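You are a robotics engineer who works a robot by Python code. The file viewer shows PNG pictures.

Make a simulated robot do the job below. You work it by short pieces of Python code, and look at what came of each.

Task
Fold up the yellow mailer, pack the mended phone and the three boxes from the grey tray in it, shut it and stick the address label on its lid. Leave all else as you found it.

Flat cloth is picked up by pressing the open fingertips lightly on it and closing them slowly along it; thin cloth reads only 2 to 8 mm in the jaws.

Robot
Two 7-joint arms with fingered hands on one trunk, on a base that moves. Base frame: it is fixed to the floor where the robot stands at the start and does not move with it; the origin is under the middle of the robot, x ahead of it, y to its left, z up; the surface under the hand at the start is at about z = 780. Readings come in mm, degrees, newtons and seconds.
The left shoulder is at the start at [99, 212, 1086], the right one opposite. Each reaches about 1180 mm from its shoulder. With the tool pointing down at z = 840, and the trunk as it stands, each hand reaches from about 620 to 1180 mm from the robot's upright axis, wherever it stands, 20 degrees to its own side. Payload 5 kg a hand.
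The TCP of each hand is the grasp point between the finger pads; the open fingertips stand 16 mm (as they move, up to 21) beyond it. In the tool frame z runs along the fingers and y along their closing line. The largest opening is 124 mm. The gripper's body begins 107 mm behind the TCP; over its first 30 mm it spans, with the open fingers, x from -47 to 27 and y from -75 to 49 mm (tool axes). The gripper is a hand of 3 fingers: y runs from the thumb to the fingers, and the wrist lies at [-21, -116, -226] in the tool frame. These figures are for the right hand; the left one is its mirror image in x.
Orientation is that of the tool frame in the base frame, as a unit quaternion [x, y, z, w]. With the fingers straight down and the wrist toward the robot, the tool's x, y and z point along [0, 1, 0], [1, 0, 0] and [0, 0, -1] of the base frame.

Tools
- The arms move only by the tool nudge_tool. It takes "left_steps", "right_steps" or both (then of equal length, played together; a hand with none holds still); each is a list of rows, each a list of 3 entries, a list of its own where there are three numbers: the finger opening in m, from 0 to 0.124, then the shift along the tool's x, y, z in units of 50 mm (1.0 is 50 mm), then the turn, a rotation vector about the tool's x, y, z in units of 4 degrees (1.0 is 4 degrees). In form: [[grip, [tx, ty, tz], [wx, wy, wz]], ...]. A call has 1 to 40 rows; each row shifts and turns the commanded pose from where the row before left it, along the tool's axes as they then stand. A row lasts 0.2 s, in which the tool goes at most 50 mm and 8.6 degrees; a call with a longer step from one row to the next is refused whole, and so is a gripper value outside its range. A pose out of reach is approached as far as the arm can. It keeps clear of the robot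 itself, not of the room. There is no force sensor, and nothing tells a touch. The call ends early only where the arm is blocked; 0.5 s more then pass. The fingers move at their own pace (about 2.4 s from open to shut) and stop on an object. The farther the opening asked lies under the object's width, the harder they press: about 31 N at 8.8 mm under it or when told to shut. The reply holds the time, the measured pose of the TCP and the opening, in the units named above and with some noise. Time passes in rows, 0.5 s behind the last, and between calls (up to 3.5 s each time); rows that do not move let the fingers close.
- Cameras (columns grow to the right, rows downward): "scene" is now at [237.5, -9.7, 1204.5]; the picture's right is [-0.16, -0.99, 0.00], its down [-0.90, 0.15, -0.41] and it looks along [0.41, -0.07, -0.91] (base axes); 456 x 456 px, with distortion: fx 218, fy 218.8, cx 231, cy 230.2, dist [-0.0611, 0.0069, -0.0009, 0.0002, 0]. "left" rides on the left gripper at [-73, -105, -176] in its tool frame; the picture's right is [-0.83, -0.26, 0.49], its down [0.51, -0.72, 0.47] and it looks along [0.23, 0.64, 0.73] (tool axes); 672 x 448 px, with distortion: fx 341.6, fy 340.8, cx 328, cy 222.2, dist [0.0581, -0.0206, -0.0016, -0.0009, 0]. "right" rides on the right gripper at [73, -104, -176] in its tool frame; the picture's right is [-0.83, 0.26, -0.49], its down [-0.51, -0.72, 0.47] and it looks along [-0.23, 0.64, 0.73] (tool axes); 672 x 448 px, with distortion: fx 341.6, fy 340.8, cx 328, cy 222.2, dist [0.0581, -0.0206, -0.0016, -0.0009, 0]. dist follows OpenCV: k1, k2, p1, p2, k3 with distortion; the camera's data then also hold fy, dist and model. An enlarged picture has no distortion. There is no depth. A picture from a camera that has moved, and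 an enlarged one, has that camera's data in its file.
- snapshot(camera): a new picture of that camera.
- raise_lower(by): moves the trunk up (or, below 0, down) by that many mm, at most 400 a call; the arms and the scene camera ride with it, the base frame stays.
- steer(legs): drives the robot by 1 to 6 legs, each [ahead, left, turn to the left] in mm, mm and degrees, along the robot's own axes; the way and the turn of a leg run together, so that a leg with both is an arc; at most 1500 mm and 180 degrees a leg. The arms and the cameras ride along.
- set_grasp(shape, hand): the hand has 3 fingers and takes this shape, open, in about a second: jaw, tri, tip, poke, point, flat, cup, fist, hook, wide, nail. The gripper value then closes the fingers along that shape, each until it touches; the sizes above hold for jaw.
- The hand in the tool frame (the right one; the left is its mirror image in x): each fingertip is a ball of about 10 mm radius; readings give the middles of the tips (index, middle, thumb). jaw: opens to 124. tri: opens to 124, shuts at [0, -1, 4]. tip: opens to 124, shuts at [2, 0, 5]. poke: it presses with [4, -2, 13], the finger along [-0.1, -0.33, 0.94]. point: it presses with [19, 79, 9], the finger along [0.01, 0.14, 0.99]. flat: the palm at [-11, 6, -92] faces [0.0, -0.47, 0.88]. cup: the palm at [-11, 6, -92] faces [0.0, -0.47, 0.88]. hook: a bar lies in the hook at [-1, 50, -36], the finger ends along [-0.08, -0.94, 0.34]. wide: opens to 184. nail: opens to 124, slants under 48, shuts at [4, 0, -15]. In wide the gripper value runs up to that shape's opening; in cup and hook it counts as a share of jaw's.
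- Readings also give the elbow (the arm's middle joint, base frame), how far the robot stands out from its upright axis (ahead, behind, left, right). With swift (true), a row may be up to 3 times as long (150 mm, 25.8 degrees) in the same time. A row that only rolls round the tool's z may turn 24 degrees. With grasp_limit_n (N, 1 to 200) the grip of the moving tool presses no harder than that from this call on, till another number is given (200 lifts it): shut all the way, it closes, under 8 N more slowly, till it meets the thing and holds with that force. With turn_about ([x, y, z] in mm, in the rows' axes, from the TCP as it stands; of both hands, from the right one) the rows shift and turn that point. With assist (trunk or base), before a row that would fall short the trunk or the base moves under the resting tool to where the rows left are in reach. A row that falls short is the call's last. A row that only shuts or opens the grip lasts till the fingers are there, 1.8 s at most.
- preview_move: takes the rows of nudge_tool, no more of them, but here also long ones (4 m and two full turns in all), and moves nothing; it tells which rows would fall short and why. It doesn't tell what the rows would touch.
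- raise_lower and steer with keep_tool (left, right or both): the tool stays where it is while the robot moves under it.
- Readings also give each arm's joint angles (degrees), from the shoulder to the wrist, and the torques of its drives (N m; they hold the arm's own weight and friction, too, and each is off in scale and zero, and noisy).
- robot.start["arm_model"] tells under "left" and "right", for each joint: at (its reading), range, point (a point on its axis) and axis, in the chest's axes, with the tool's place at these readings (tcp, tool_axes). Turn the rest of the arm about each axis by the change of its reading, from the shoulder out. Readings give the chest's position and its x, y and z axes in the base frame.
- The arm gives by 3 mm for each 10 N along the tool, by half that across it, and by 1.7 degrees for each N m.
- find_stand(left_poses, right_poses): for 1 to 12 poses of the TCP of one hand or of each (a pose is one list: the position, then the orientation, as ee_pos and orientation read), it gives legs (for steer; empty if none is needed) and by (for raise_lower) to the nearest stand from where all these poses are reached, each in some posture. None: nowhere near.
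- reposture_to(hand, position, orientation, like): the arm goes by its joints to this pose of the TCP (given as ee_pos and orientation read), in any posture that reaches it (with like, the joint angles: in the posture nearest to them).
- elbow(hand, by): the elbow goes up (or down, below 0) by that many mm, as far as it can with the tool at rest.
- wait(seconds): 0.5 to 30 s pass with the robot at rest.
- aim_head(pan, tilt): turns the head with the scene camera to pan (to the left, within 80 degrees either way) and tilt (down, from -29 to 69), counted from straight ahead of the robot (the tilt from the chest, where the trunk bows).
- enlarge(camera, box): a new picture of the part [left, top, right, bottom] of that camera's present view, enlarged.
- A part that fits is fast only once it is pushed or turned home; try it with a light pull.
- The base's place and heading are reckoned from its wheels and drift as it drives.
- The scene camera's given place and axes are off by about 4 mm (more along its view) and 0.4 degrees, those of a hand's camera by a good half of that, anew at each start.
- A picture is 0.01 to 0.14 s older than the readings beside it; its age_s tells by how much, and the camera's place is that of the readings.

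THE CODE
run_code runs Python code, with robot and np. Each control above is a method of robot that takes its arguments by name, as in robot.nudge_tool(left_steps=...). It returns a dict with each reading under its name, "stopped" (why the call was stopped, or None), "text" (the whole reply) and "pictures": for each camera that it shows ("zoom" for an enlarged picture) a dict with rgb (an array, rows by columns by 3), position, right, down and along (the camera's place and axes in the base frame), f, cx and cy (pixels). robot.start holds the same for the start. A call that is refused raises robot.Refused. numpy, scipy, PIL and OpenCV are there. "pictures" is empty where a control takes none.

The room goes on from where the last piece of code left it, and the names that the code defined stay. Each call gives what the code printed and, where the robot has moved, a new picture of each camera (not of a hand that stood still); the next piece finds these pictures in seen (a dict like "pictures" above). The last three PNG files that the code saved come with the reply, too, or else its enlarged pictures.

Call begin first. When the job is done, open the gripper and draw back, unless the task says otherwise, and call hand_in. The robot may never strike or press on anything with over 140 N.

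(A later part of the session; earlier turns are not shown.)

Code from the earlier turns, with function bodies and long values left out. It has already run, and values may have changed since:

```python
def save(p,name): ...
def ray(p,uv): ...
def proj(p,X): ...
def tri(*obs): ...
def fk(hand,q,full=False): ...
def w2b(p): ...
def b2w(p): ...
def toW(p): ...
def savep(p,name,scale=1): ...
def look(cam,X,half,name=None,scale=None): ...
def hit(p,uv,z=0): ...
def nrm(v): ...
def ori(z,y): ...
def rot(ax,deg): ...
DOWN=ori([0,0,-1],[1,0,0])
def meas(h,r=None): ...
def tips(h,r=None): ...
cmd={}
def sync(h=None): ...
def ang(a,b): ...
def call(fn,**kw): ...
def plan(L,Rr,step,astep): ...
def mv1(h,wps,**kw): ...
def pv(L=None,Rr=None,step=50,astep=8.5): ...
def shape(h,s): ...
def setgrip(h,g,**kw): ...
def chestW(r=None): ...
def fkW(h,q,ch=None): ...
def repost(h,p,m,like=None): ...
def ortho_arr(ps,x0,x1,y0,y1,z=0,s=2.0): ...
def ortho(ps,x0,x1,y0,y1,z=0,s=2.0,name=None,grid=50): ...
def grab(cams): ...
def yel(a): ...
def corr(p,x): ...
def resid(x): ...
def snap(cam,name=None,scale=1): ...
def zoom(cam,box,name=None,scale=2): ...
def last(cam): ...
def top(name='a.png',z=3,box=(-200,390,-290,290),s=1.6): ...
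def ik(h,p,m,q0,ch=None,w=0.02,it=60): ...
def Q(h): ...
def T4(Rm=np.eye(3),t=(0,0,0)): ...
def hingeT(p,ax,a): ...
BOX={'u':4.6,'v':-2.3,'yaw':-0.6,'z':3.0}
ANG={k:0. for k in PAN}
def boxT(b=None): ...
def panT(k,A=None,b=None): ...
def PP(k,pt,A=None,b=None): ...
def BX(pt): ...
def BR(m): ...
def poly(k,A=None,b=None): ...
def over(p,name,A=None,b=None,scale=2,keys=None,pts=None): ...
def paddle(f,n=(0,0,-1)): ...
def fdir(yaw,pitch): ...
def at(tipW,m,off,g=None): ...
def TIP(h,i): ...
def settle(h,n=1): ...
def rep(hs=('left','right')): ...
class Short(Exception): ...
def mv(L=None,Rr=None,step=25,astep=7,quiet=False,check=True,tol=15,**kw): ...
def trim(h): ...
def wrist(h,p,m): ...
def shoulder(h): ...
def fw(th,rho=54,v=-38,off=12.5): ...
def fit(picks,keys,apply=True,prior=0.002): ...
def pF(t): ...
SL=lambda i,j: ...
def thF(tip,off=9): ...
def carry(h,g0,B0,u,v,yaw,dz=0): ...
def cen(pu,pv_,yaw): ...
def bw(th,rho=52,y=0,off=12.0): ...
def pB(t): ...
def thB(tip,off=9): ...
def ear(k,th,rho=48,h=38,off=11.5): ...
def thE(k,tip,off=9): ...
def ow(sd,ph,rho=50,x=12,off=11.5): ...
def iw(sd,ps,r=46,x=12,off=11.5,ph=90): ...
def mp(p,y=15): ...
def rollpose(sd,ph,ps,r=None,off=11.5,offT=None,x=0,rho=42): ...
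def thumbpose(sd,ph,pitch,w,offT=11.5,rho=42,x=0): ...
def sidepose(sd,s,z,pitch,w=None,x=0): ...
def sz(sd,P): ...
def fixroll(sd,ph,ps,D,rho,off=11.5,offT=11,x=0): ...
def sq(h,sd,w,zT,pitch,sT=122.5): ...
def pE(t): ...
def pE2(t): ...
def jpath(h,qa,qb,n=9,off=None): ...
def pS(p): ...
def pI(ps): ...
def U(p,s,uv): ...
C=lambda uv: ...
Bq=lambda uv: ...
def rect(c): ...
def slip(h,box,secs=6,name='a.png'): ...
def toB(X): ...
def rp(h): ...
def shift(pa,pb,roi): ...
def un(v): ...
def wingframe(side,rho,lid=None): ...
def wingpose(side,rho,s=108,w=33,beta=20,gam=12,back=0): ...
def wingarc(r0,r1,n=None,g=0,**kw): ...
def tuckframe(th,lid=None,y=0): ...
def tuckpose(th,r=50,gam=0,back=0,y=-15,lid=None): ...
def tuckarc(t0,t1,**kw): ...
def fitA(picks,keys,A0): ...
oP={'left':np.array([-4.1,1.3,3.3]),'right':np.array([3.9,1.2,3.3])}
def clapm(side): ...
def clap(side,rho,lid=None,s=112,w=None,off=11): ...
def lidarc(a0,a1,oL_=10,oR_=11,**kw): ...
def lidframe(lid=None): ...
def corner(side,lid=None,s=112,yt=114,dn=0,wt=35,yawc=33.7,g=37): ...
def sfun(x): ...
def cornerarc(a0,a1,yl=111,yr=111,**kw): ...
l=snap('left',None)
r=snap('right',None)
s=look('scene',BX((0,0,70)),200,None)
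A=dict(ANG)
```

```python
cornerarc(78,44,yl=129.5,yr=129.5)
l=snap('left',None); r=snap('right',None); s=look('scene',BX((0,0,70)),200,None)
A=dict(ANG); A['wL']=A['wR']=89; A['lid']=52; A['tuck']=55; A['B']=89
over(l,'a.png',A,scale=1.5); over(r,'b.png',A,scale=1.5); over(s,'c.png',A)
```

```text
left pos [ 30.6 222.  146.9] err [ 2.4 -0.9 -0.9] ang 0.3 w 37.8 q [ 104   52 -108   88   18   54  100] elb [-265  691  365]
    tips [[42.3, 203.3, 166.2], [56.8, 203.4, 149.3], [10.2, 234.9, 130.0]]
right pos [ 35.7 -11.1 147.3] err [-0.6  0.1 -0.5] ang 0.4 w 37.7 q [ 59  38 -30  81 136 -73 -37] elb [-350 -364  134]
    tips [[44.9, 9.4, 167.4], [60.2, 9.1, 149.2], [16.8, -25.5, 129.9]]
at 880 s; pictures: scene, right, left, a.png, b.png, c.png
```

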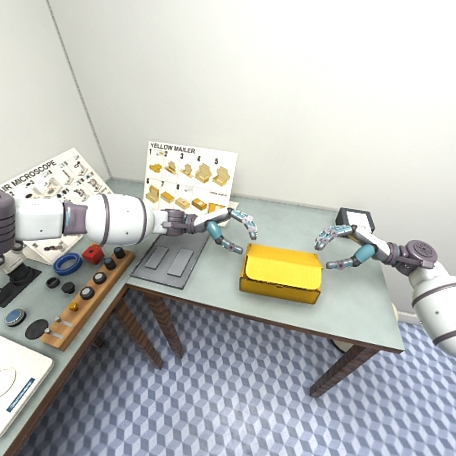

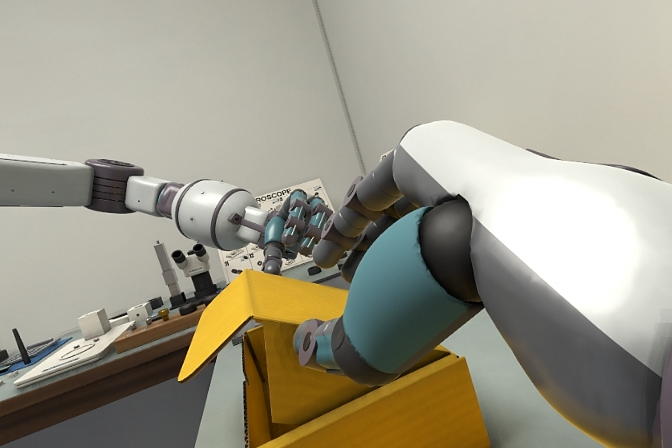

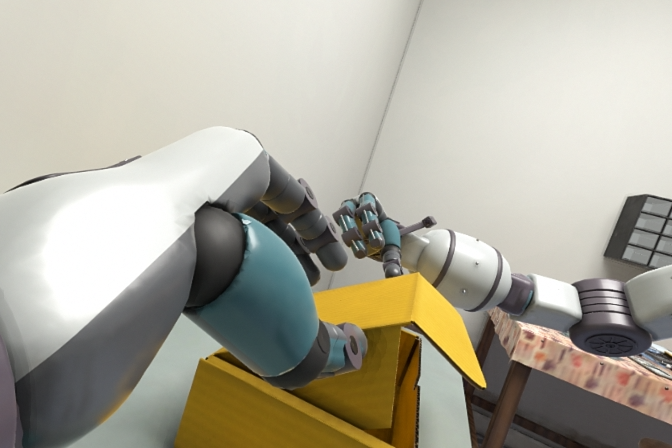

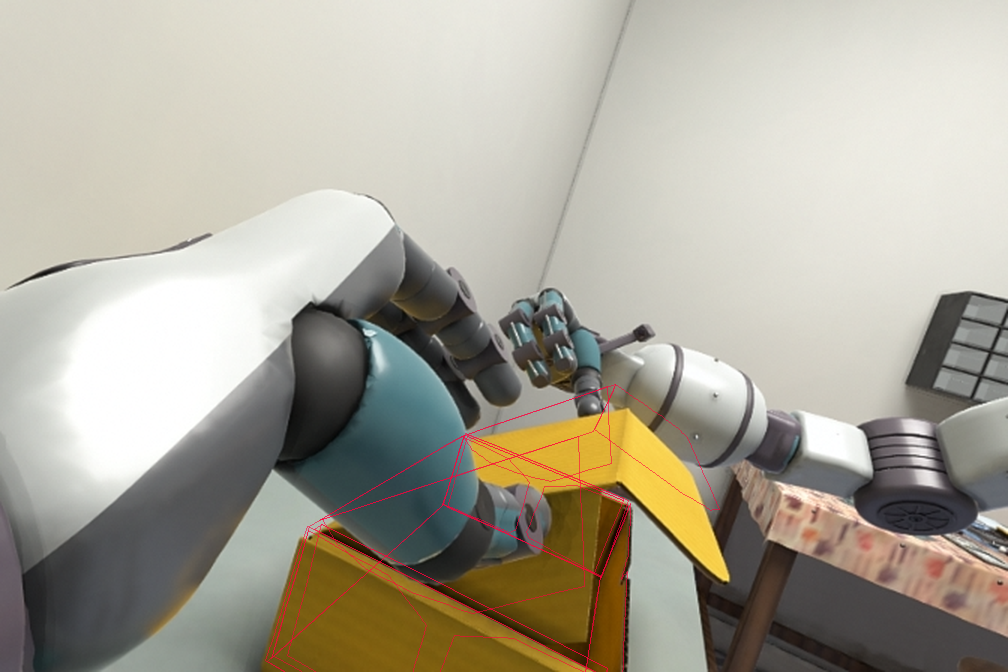

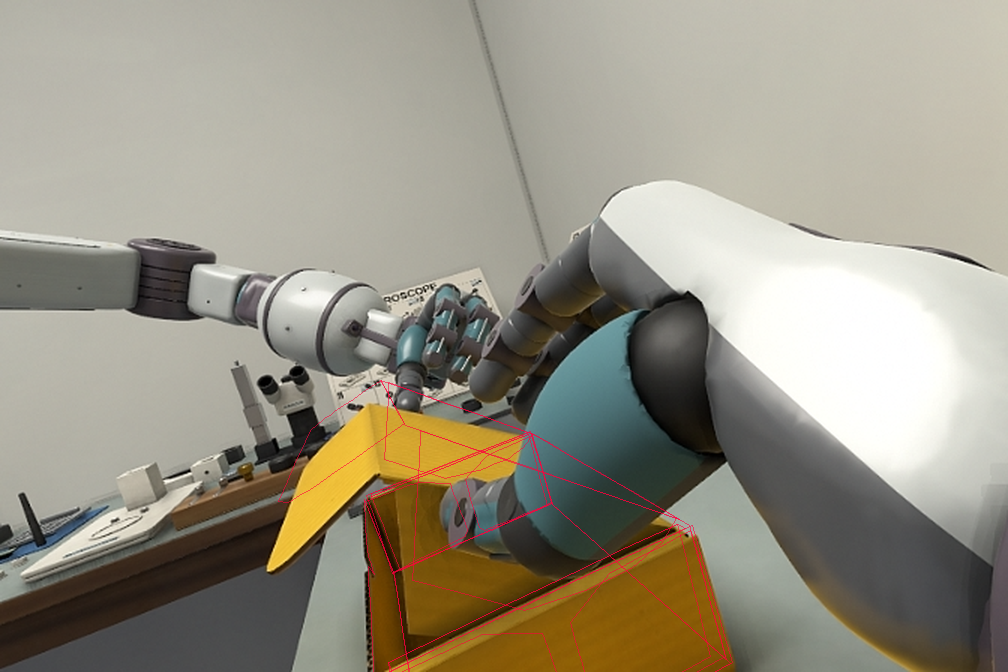

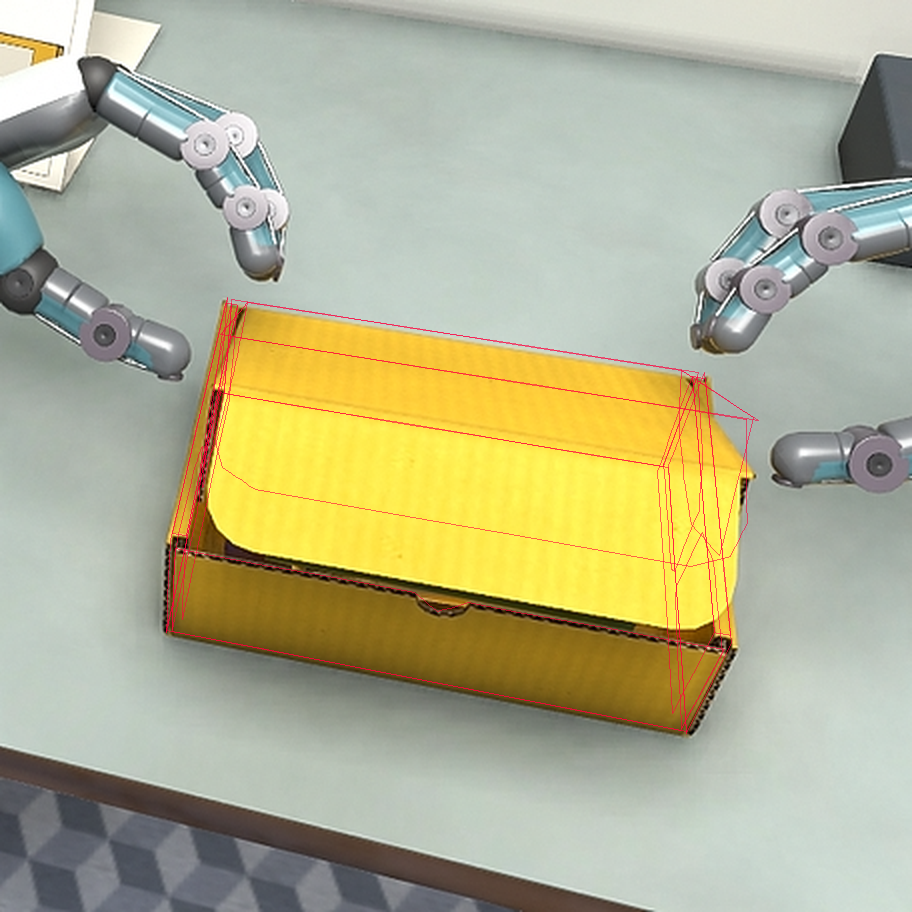

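```python
ANG.update(wL=89,wR=89,lid=60,tuck=55,B=90.5)
fit([(s,2,'lid',(287,104.5),(214,391)),(s,2,'lid',(287,-104.5),(754,476)),(s,2,'lid',(143.3,104.5),(246,309)),(s,2,'tuck',(350.5,80),(252,553)),(s,2,'tuck',(350.5,-80),(688,629)),
     (l,1.5,'lid',(287,104.5),(615,483)),(l,1.5,'lid',(287,-104.5),(626,410)),(l,1.5,'tuck',(350.5,80),(726,581)),
     (r,1.5,'lid',(287,-104.5),(381,475)),(r,1.5,'lid',(287,104.5),(370,406)),(r,1.5,'tuck',(350.5,-80),(272,572))],['B','lid','tuck'])
over(l,'a.png',scale=1.5); over(r,'b.png',scale=1.5); over(s,'c.png')
for k,pt in [('lid',(143.3,0)),('lid',(287,0)),('tuck',(350.5,0)),('F',(-143,50)),('F',(-74.3,0))]:
    print(k,pt,toB(PP(k,pt)).round(1))
```

```text
{'B': 91.7, 'lid': 57.5, 'tuck': 57.0} res [-0.6 -0.7 -1.8  1.   0.4 -1.1 -2.   0.9 -5.4  1.7  0.2 -0.5  1.  -0.2 -0.3 -2.   0.9  0.2 -0.7 -0.4  0.1 -1.4]
lid (143.3, 0) [72.3  0.  69. ]
lid (287, 0) [-51.1   0.  142.6]
tuck (350.5, 0) [-108.1   -0.   114.7]
F (-143, 50) [-78.1  50.   68.6]
F (-74.3, 0) [-74.3   0.    0. ]
at 880 s; pictures: a.png, b.png, c.png
```

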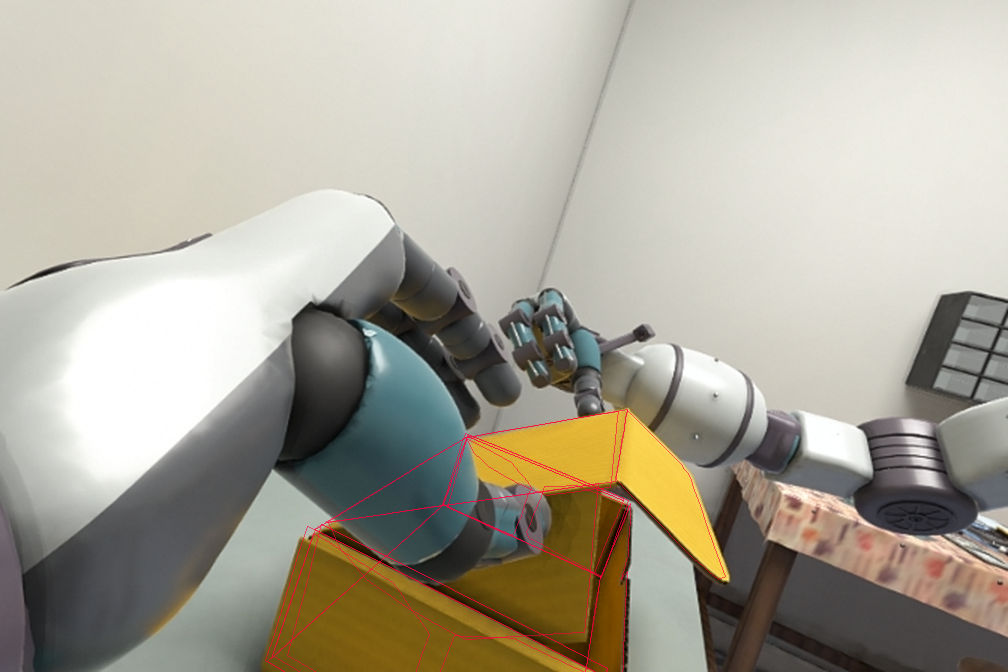

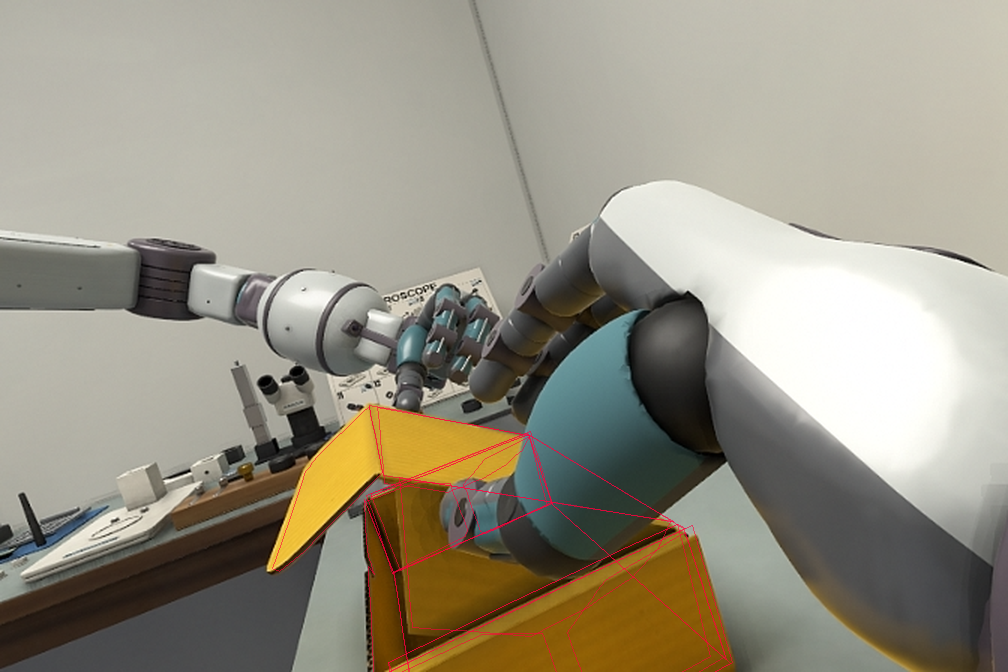

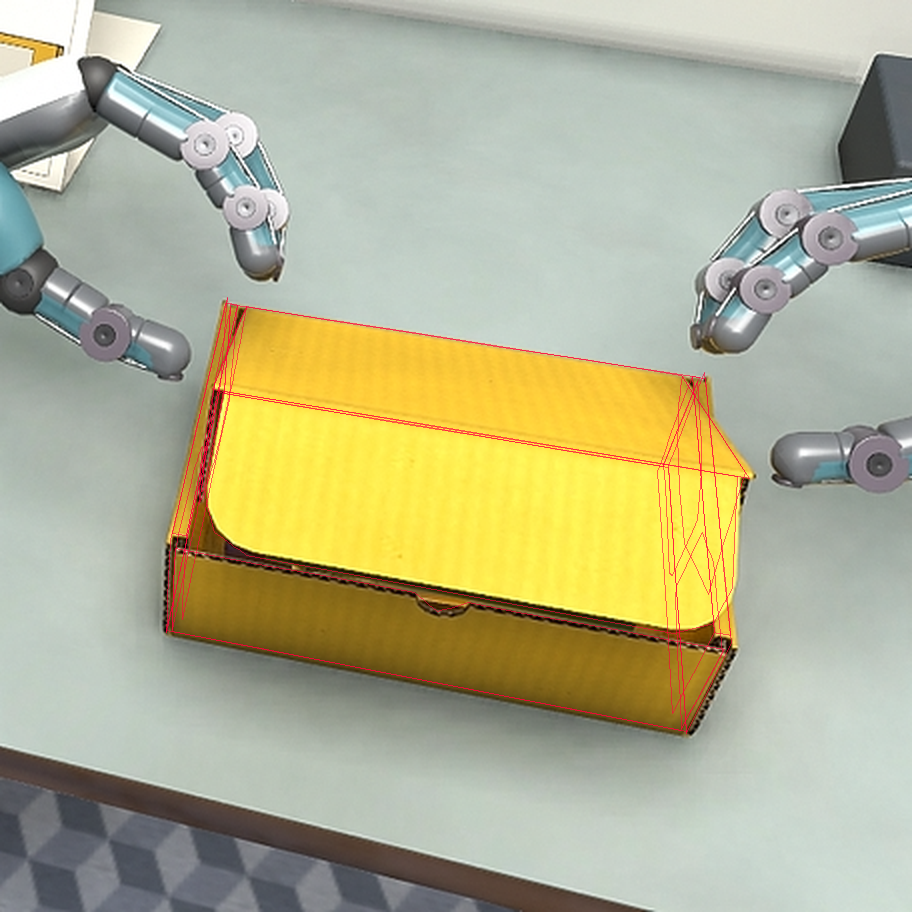

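```python
mBk=BR(rot('z',-90)@DOWN)
L1=corner('L',44,s=108,yt=175); R1=corner('R',44,s=108,yt=215)
mv(L=[L1],Rr=[R1],step=20,quiet=True)
shape('right','poke')
def frame2(ft,yt,d,yw):
    ft=un(ft); a=un(np.array(yt,float)-ft*(ft@np.array(yt,float))); d=un(d); b=un(np.array(yw,float)-d*(d@np.array(yw,float)))
    return np.stack([d,b,np.cross(d,b)],1)@np.stack([ft,a,np.cross(ft,a)],1).T
fR=np.array([-0.1,-0.33,0.94])
mT=BR(frame2(fR,[0,1,0],fdir(5,35),[0,1,0]))
def tuckpt(th,lid,r=42,off=10,y=10):
    o,t,n=tuckframe(th,lid,y); return o+t*r+n*off
P0=tuckpt(57,57.5,r=48,off=30)
print(toB(P0), wrist('right',*at(P0,mT,oP['right'])[:2]))
mv(L=[(BX((100,150,190)),BR(rot('z',-90)@DOWN@rot('x',-25)),0),(BX((108,40,150)),mBk,0)],
   Rr=[(BX((-110,-150,185)),mT,None),at(P0,mT,oP['right'])],step=20)
mv(L=[(BX((100,40,52)),mBk,0)],step=15,quiet=True)
trim('left'); trim('right')
mv(L=[(BX((93,40,52)),mBk,0)],step=4)
print(toB(tips('left')[0]).round(1))
l=snap('left',None); r=snap('right',None); s=look('scene',BX((0,0,70)),200,None)
over(l,'a.png',scale=1.5); over(r,'b.png',scale=1.5); over(s,'c.png')
```

```text
right poke 0.0 [[2.4, 9.8, 5.7], [-13.0, -4.4, -54.3], [15.4, -1.1, -44.3]]
[-107.45   10.    148.33] [-169.78  -88.12  285.5 ]
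left pos [143.  148.2 153.6] err [ 2.5 -1.4 -0.9] ang 0.4 w 0.1 q [ 136   26 -130   81  -28   42  112] elb [-150  518  568]
    tips [[131.5, 140.4, 148.9], [158.1, 145.1, 149.7], [143.3, 148.8, 151.6]]
right pos [-74.1 109.3 156.6] err [-1.1 -0.7 -0.9] ang 0.2 w 0.0 q [ 45  41 -29 132  72 -51 -74] elb [-439 -388  104]
    tips [[-75.6, 111.4, 150.3], [-102.1, 82.9, 200.6], [-111.2, 83.3, 179.9]]
left pos [133.  150.3  56.8] err [0.5 0.9 0.3] ang 0.4 w 0.1 q [ 129   26 -130   80  -29   36  107] elb [-134  516  510]
    tips [[124.0, 141.8, 52.0], [149.3, 147.2, 53.3], [135.3, 150.8, 55.4]]
right pos [-73.4 109.2 157.1] err [-0.4 -0.8 -0.4] ang 0.2 w 0.0 q [ 45  41 -28 132  73 -51 -75] elb [-438 -390  104]
    tips [[-74.9, 111.3, 150.8], [-101.1, 82.7, 201.2], [-110.3, 83.0, 180.5]]
left pos [126.6 149.2  57.3] err [1.1 0.  0.8] ang 0.4 w 0.1 q [ 129   26 -131   82  -29   35  108] elb [-139  519  514]
    tips [[117.6, 140.7, 52.5], [142.9, 146.0, 53.8], [128.9, 149.6, 55.9]]
[84.8 31.9 48. ]
at 896 s; pictures: scene, right, left, a.png, b.png, c.png
```

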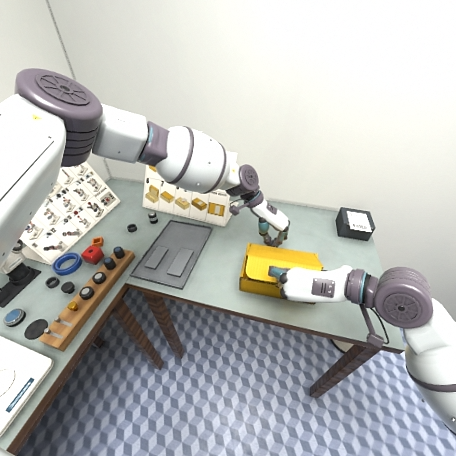

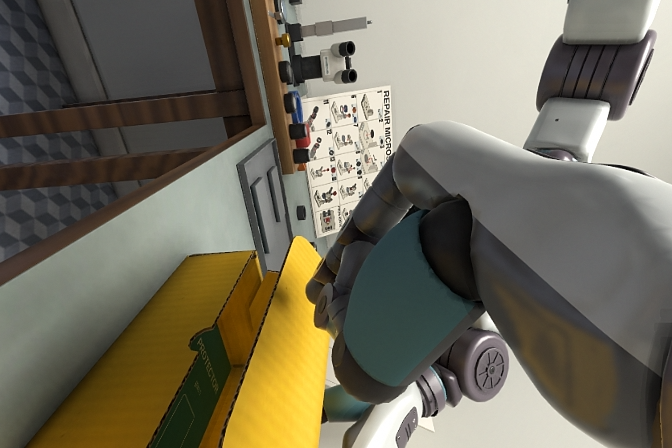

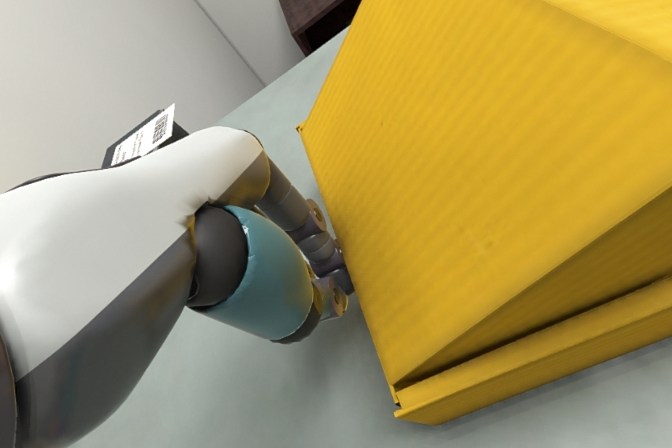

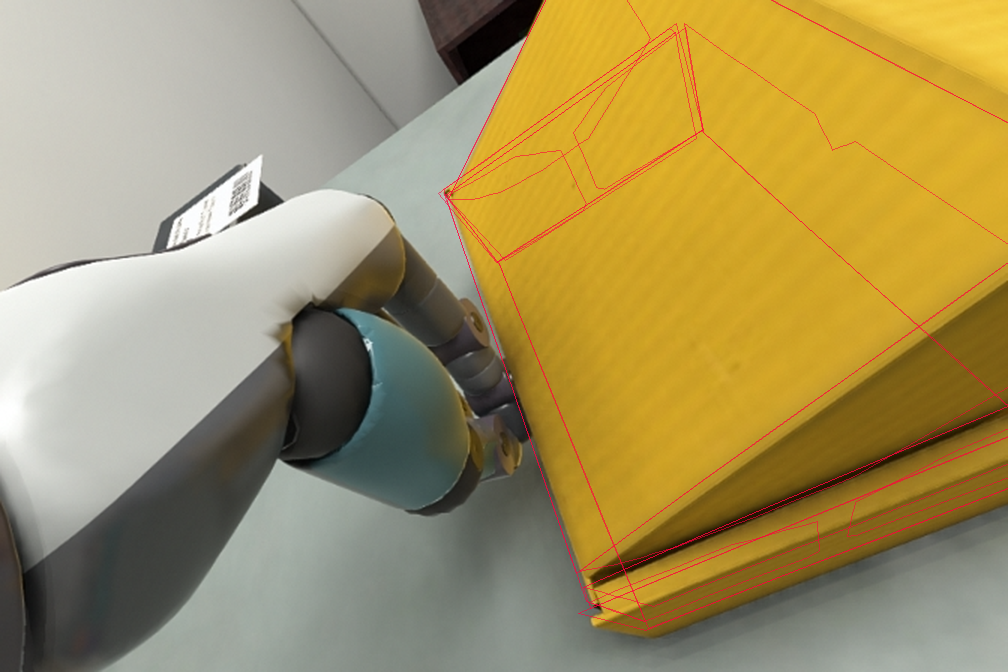

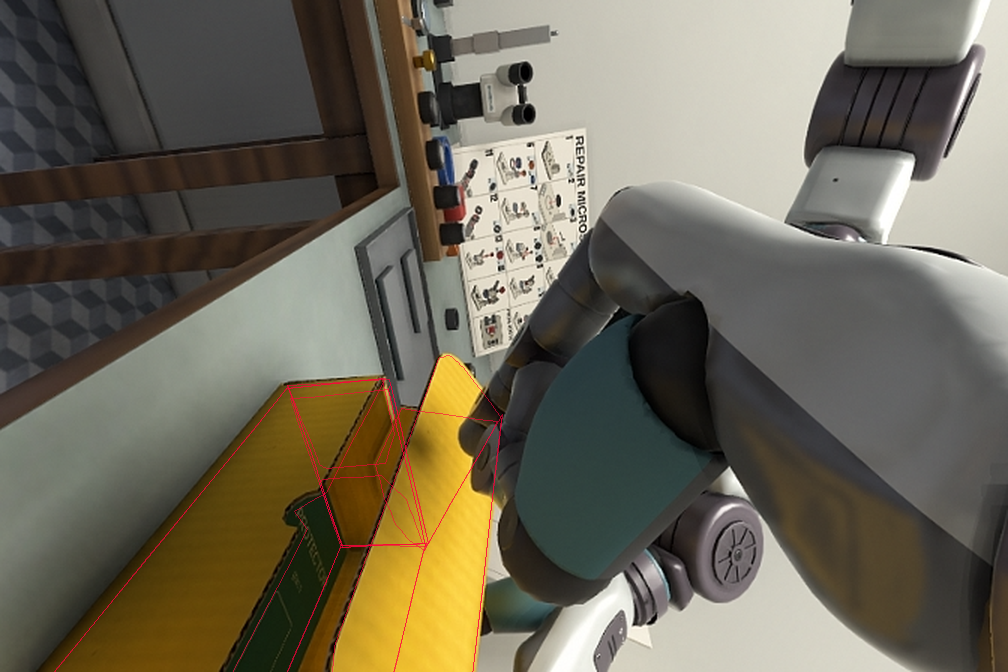

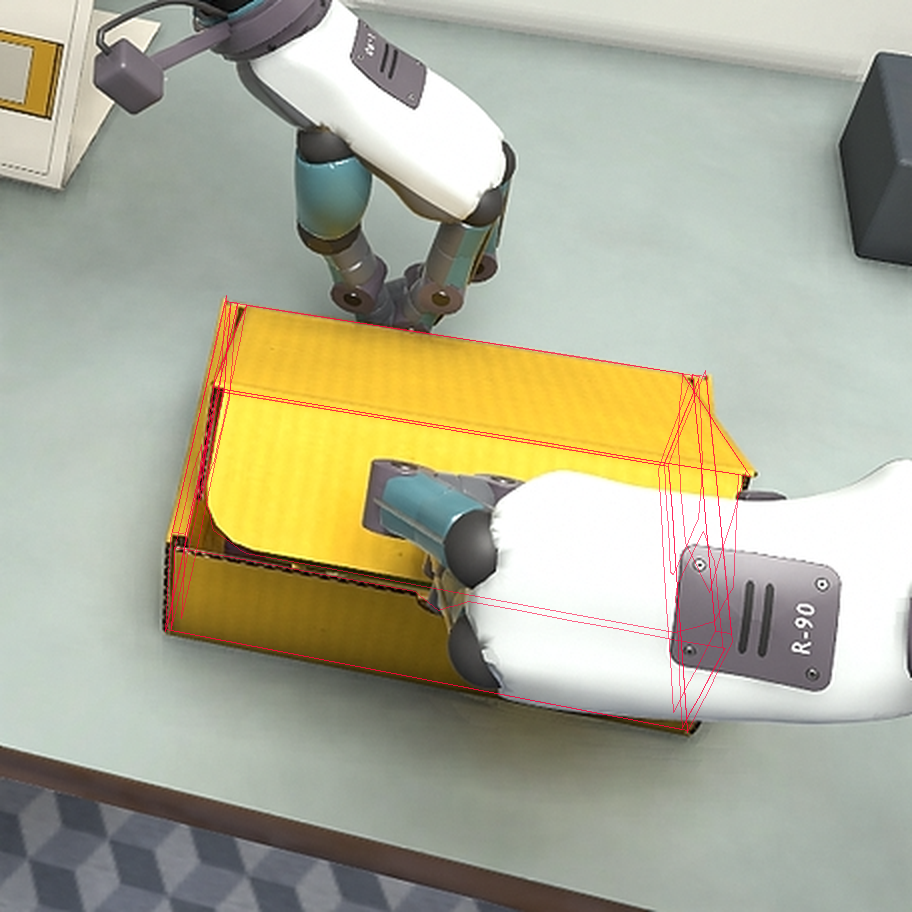

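```python
def tp(th,lid,off=10): return at(tuckpt(th,lid,r=48-8*min(1,(th-57)/45),off=off),mT,oP['right'])
p,m,_=tp(106,67); print('cam',(p+m@np.array([73,-104,-176])).round(),'wrist',wrist('right',p,m).round())
mv(Rr=[tp(57,57.5,off=11)],step=8,quiet=True)
mv(Rr=[tp(th,57.5) for th in np.linspace(60,104,12)],step=5); rep(('left',))
r=snap('right',None); s=look('scene',BX((0,0,70)),200,None); l=snap('left',None)
A=dict(ANG); A['tuck']=98
over(r,'b.png',A,scale=1.5); over(s,'c.png',A); over(l,'a.png',A,scale=1.5)
```

```text
cam [-170.  -61.  120.] wrist [-138.  -87.  219.]
right pos [-39.2 110.7 116.2] err [-1.3 -0.5 -0.2] ang 0.2 w 0.0 q [ 46  40 -30 125  76 -48 -82] elb [-434 -379   97]
    tips [[-40.3, 113.8, 110.8], [-67.0, 84.2, 160.2], [-75.9, 85.8, 139.8]]
left pos [126.3 149.2  57.4] err [0.8 0.1 0.9] ang 0.3 w 0.1 q [ 129   26 -131   82  -29   35  108] elb [-139  519  514]
    tips [[117.3, 140.8, 52.5], [142.6, 146.1, 53.9], [128.6, 149.7, 56.0]]
at 905 s; pictures: scene, right, b.png, c.png, a.png
```

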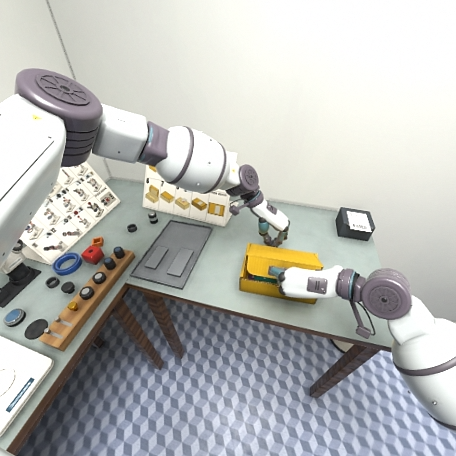

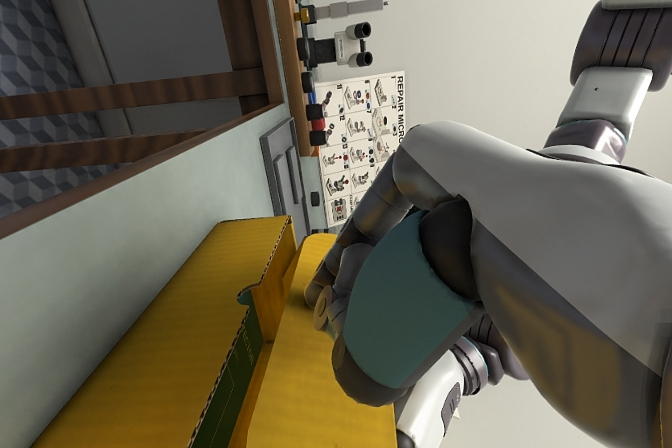

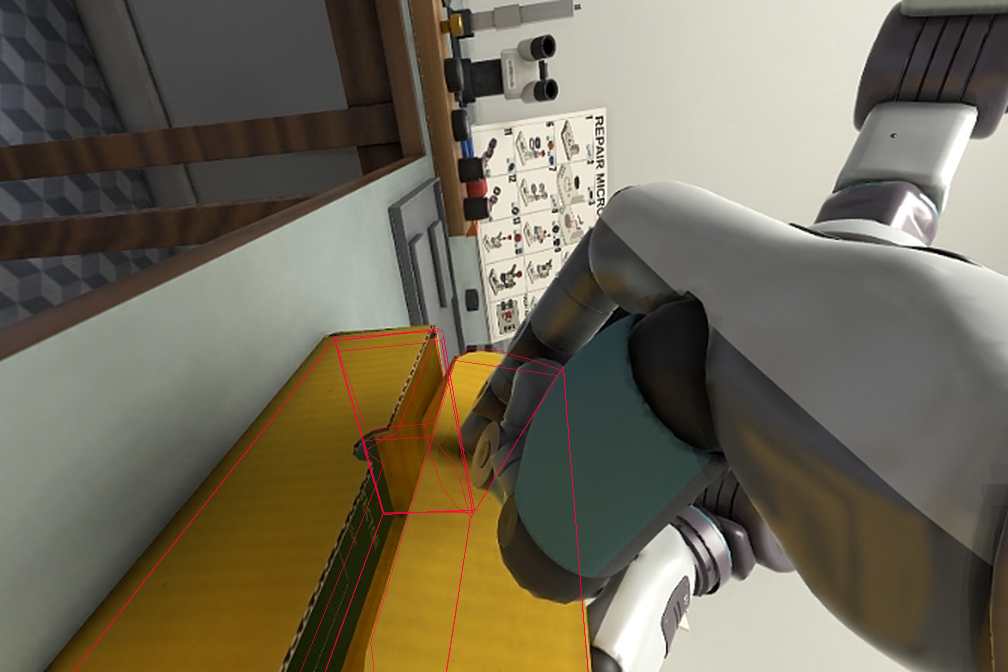

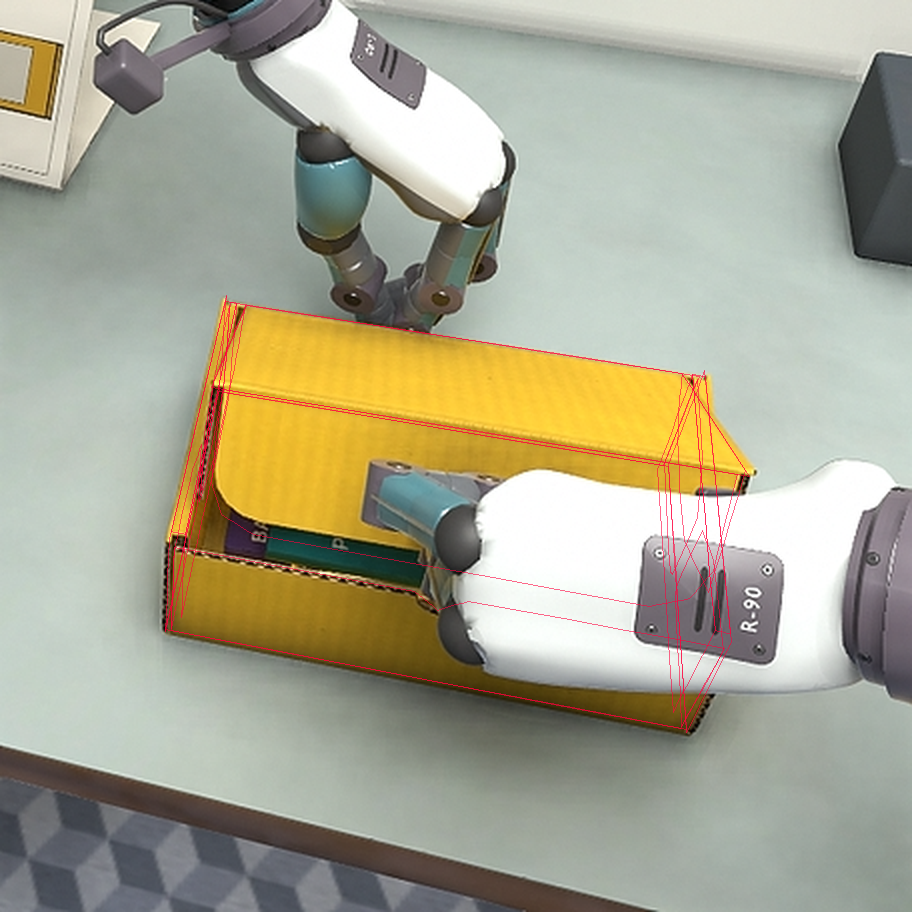

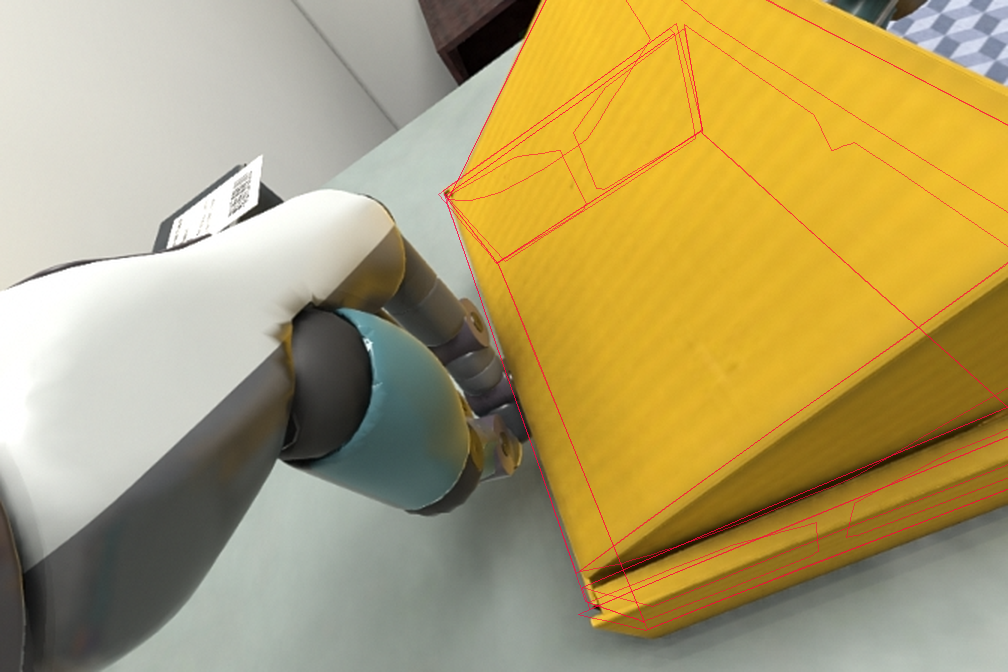

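```python
mv(Rr=[tp(104,x) for x in np.linspace(58.5,66.5,8)],step=5); rep(('left',))
r=snap('right',None); s=look('scene',BX((0,0,70)),200,None); l=snap('left',None)
A=dict(ANG); A['tuck']=103; A['lid']=66
over(r,'b.png',A,scale=1.5); over(s,'c.png',A)
a=look('scene',BX((-75,70,75)),70,'a.png')
```

```text
right pos [-42.3 109.9  93. ] err [-0.3 -1.1 -0.3] ang 0.1 w 0.0 q [ 44  40 -31 124  76 -47 -84] elb [-445 -379   94]
    tips [[-42.9, 111.9, 88.0], [-70.2, 83.4, 137.0], [-79.1, 85.0, 116.5]]
left pos [126.4 149.1  57.3] err [ 0.9 -0.   0.8] ang 0.3 w 0.1 q [ 129   26 -131   82  -29   35  108] elb [-139  519  514]
    tips [[117.5, 140.6, 52.4], [142.8, 146.0, 53.8], [128.7, 149.6, 55.9]]
at 913 s; pictures: scene, right, b.png, c.png, a.png
```

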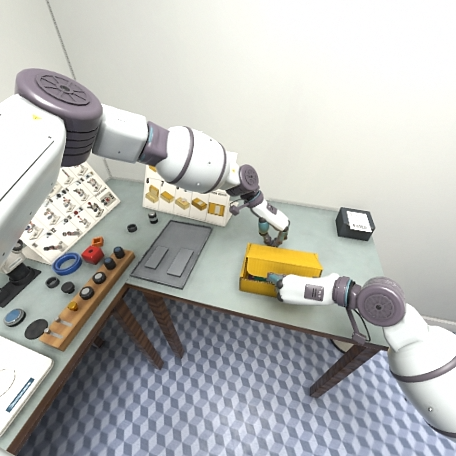

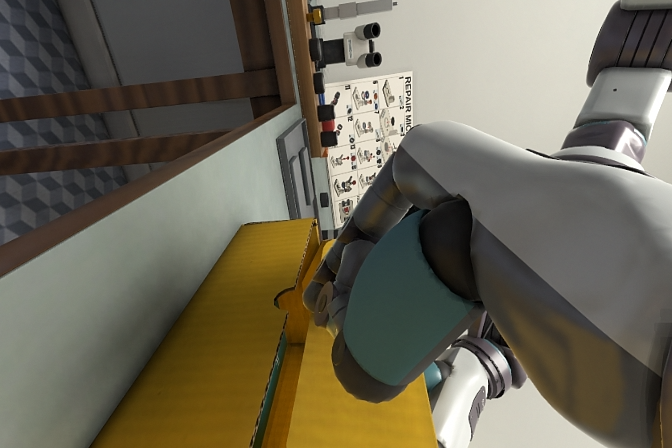

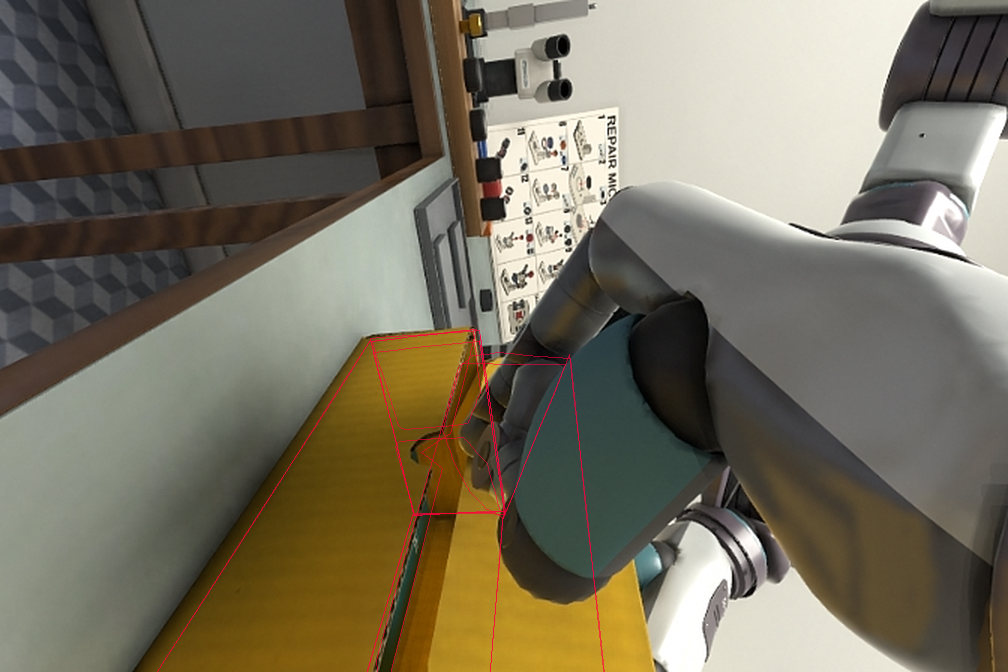

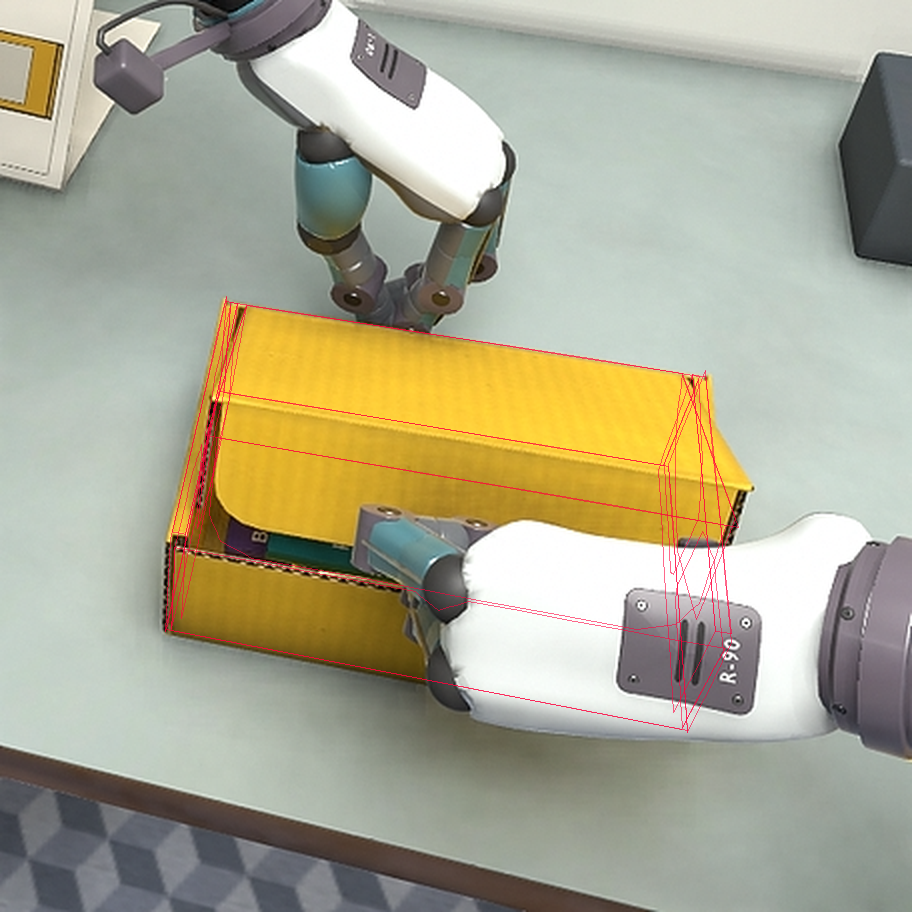

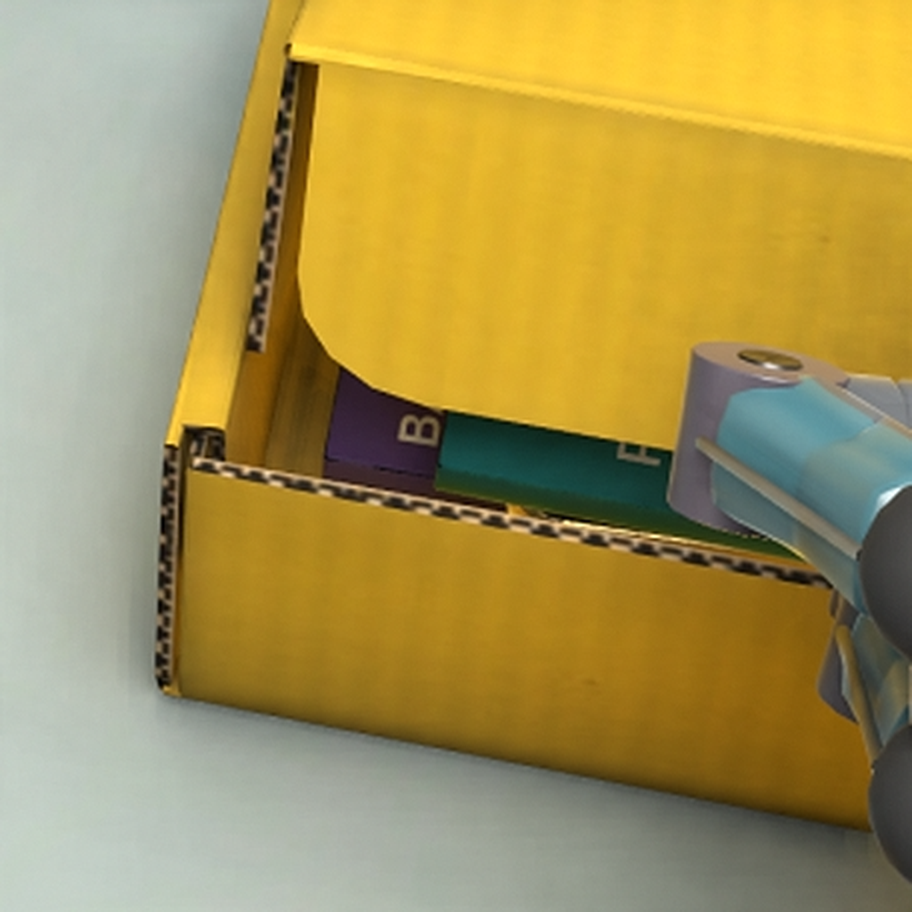

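```python
mv(L=[(BX((101,40,54)),mBk,0)],step=4,quiet=True)
s=look('scene',BX((0,0,70)),200,None)
fit([(s,2,'lid',(287,104.5),(212,400)),(s,2,'lid',(287,-104.5),(753,488)),(s,2,'tuck',(350.5,80),(262,531))],['lid','tuck'])
oI=(tips('left')[0]-meas('left')[0])@meas('left')[1]; print(oI)
def lidpt(lid,s_=108,off=10,y=45):
    o,sh,e,n=lidframe(lid); return o+s_*sh+off*n+y*e
mv(L=[(BX((100,50,170)),mBk,0),at(lidpt(59,off=35),mBk,oI,0),at(lidpt(59,off=14),mBk,oI,0)],step=20)
s=look('scene',BX((0,0,70)),200,None); r=snap('right',None)
over(s,'c.png'); over(r,'b.png',scale=1.5)
```

```text
{'lid': 59.4, 'tuck': 26.1} res [-0.5 -0.7 -1.9  0.1 -5.3 -0.6]
[-9.3  8.1  4.9]
left pos [ 28.3 159.4 150.2] err [1.9 0.6 6.8] ang 0.5 w 0.1 q [ 141   34 -132  103  -39   31  123] elb [-189  584  589]
    tips [[18.7, 152.6, 145.3], [44.6, 156.3, 146.8], [30.6, 159.9, 148.8]]
at 922 s; pictures: scene, left, c.png, b.png
```

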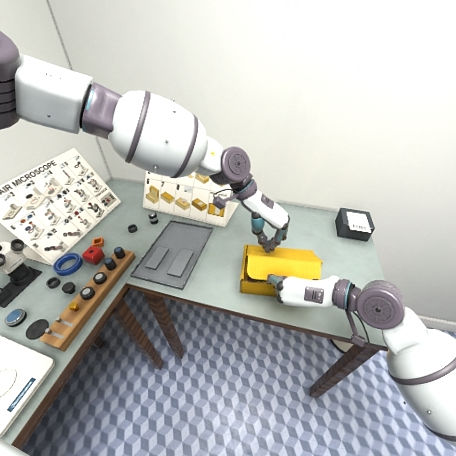

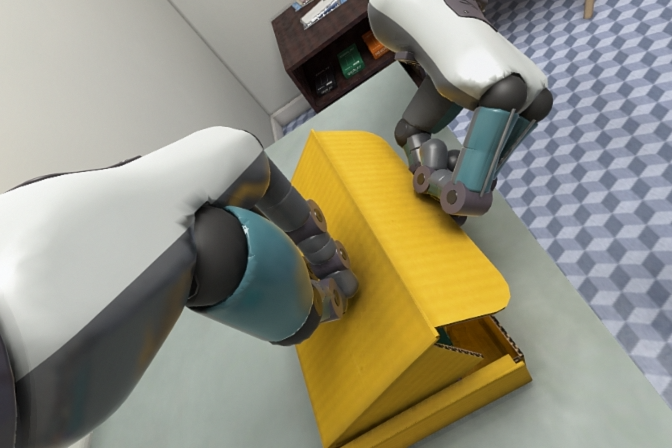

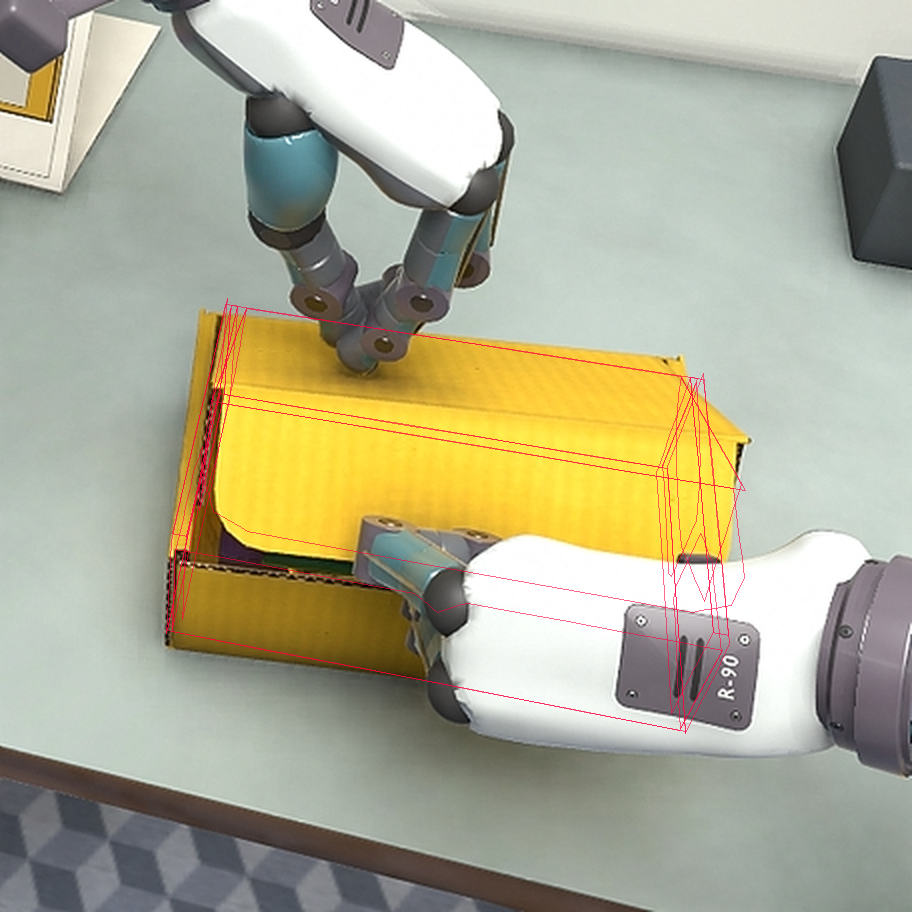

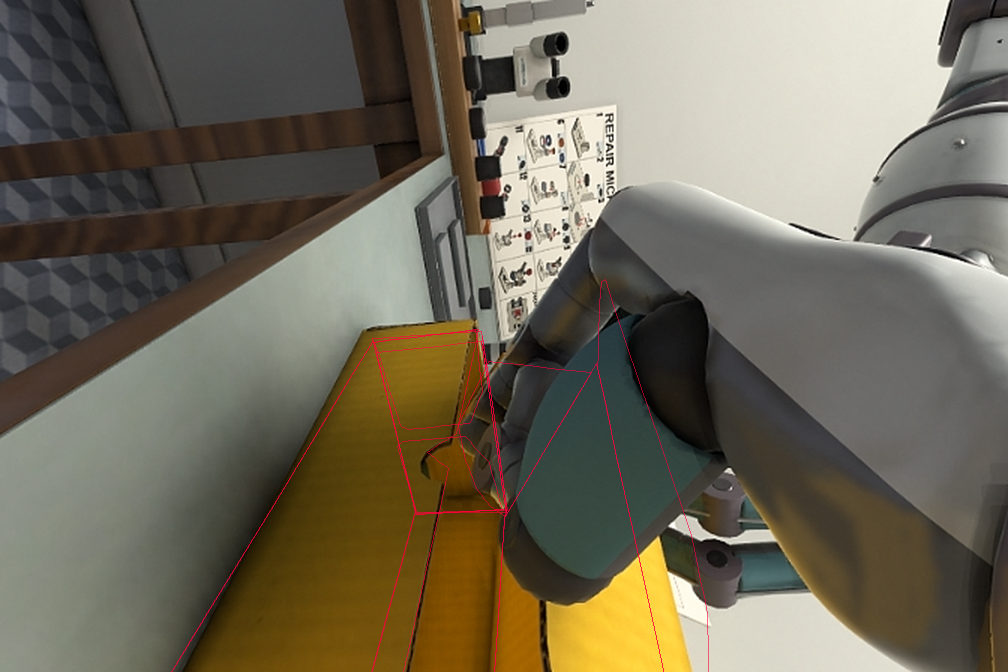

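```python
l=snap('left','a.png',1.5)
pl,ml=cmd['left']
mv(L=[(pl+[0,0,45],ml,0)],step=12)
pr_,mr=cmd['right']
mv(Rr=[(pr_+[-45,0,0],mr,None),(pr_+[-60,-10,40],mr,None)],step=8)
l=snap('left',None); r=snap('right',None); s=look('scene',BX((0,0,70)),200,None)
ANG.update(tuck=65,lid=57); BOX['yaw']=7
over(l,'a.png',scale=1.5); over(r,'b.png',scale=1.5); over(s,'c.png')
```

```text
left pos [ 26.3 160.8 188.1] err [-0.1  2.  -0.3] ang 0.1 w 0.1 q [ 144   36 -131  104  -39   34  125] elb [-201  589  610]
    tips [[16.6, 154.1, 183.2], [40.8, 156.4, 183.9], [28.5, 161.3, 186.7]]
right pos [-102.7   99.8  132.5] err [-0.6 -1.2 -0.8] ang 0.3 w 0.0 q [ 40  44 -28 134  72 -47 -77] elb [-476 -408  105]
    tips [[-103.8, 103.0, 126.4], [-130.4, 73.3, 176.6], [-140.8, 75.4, 155.7]]
at 929 s; pictures: scene, right, left, a.png, b.png, c.png
```

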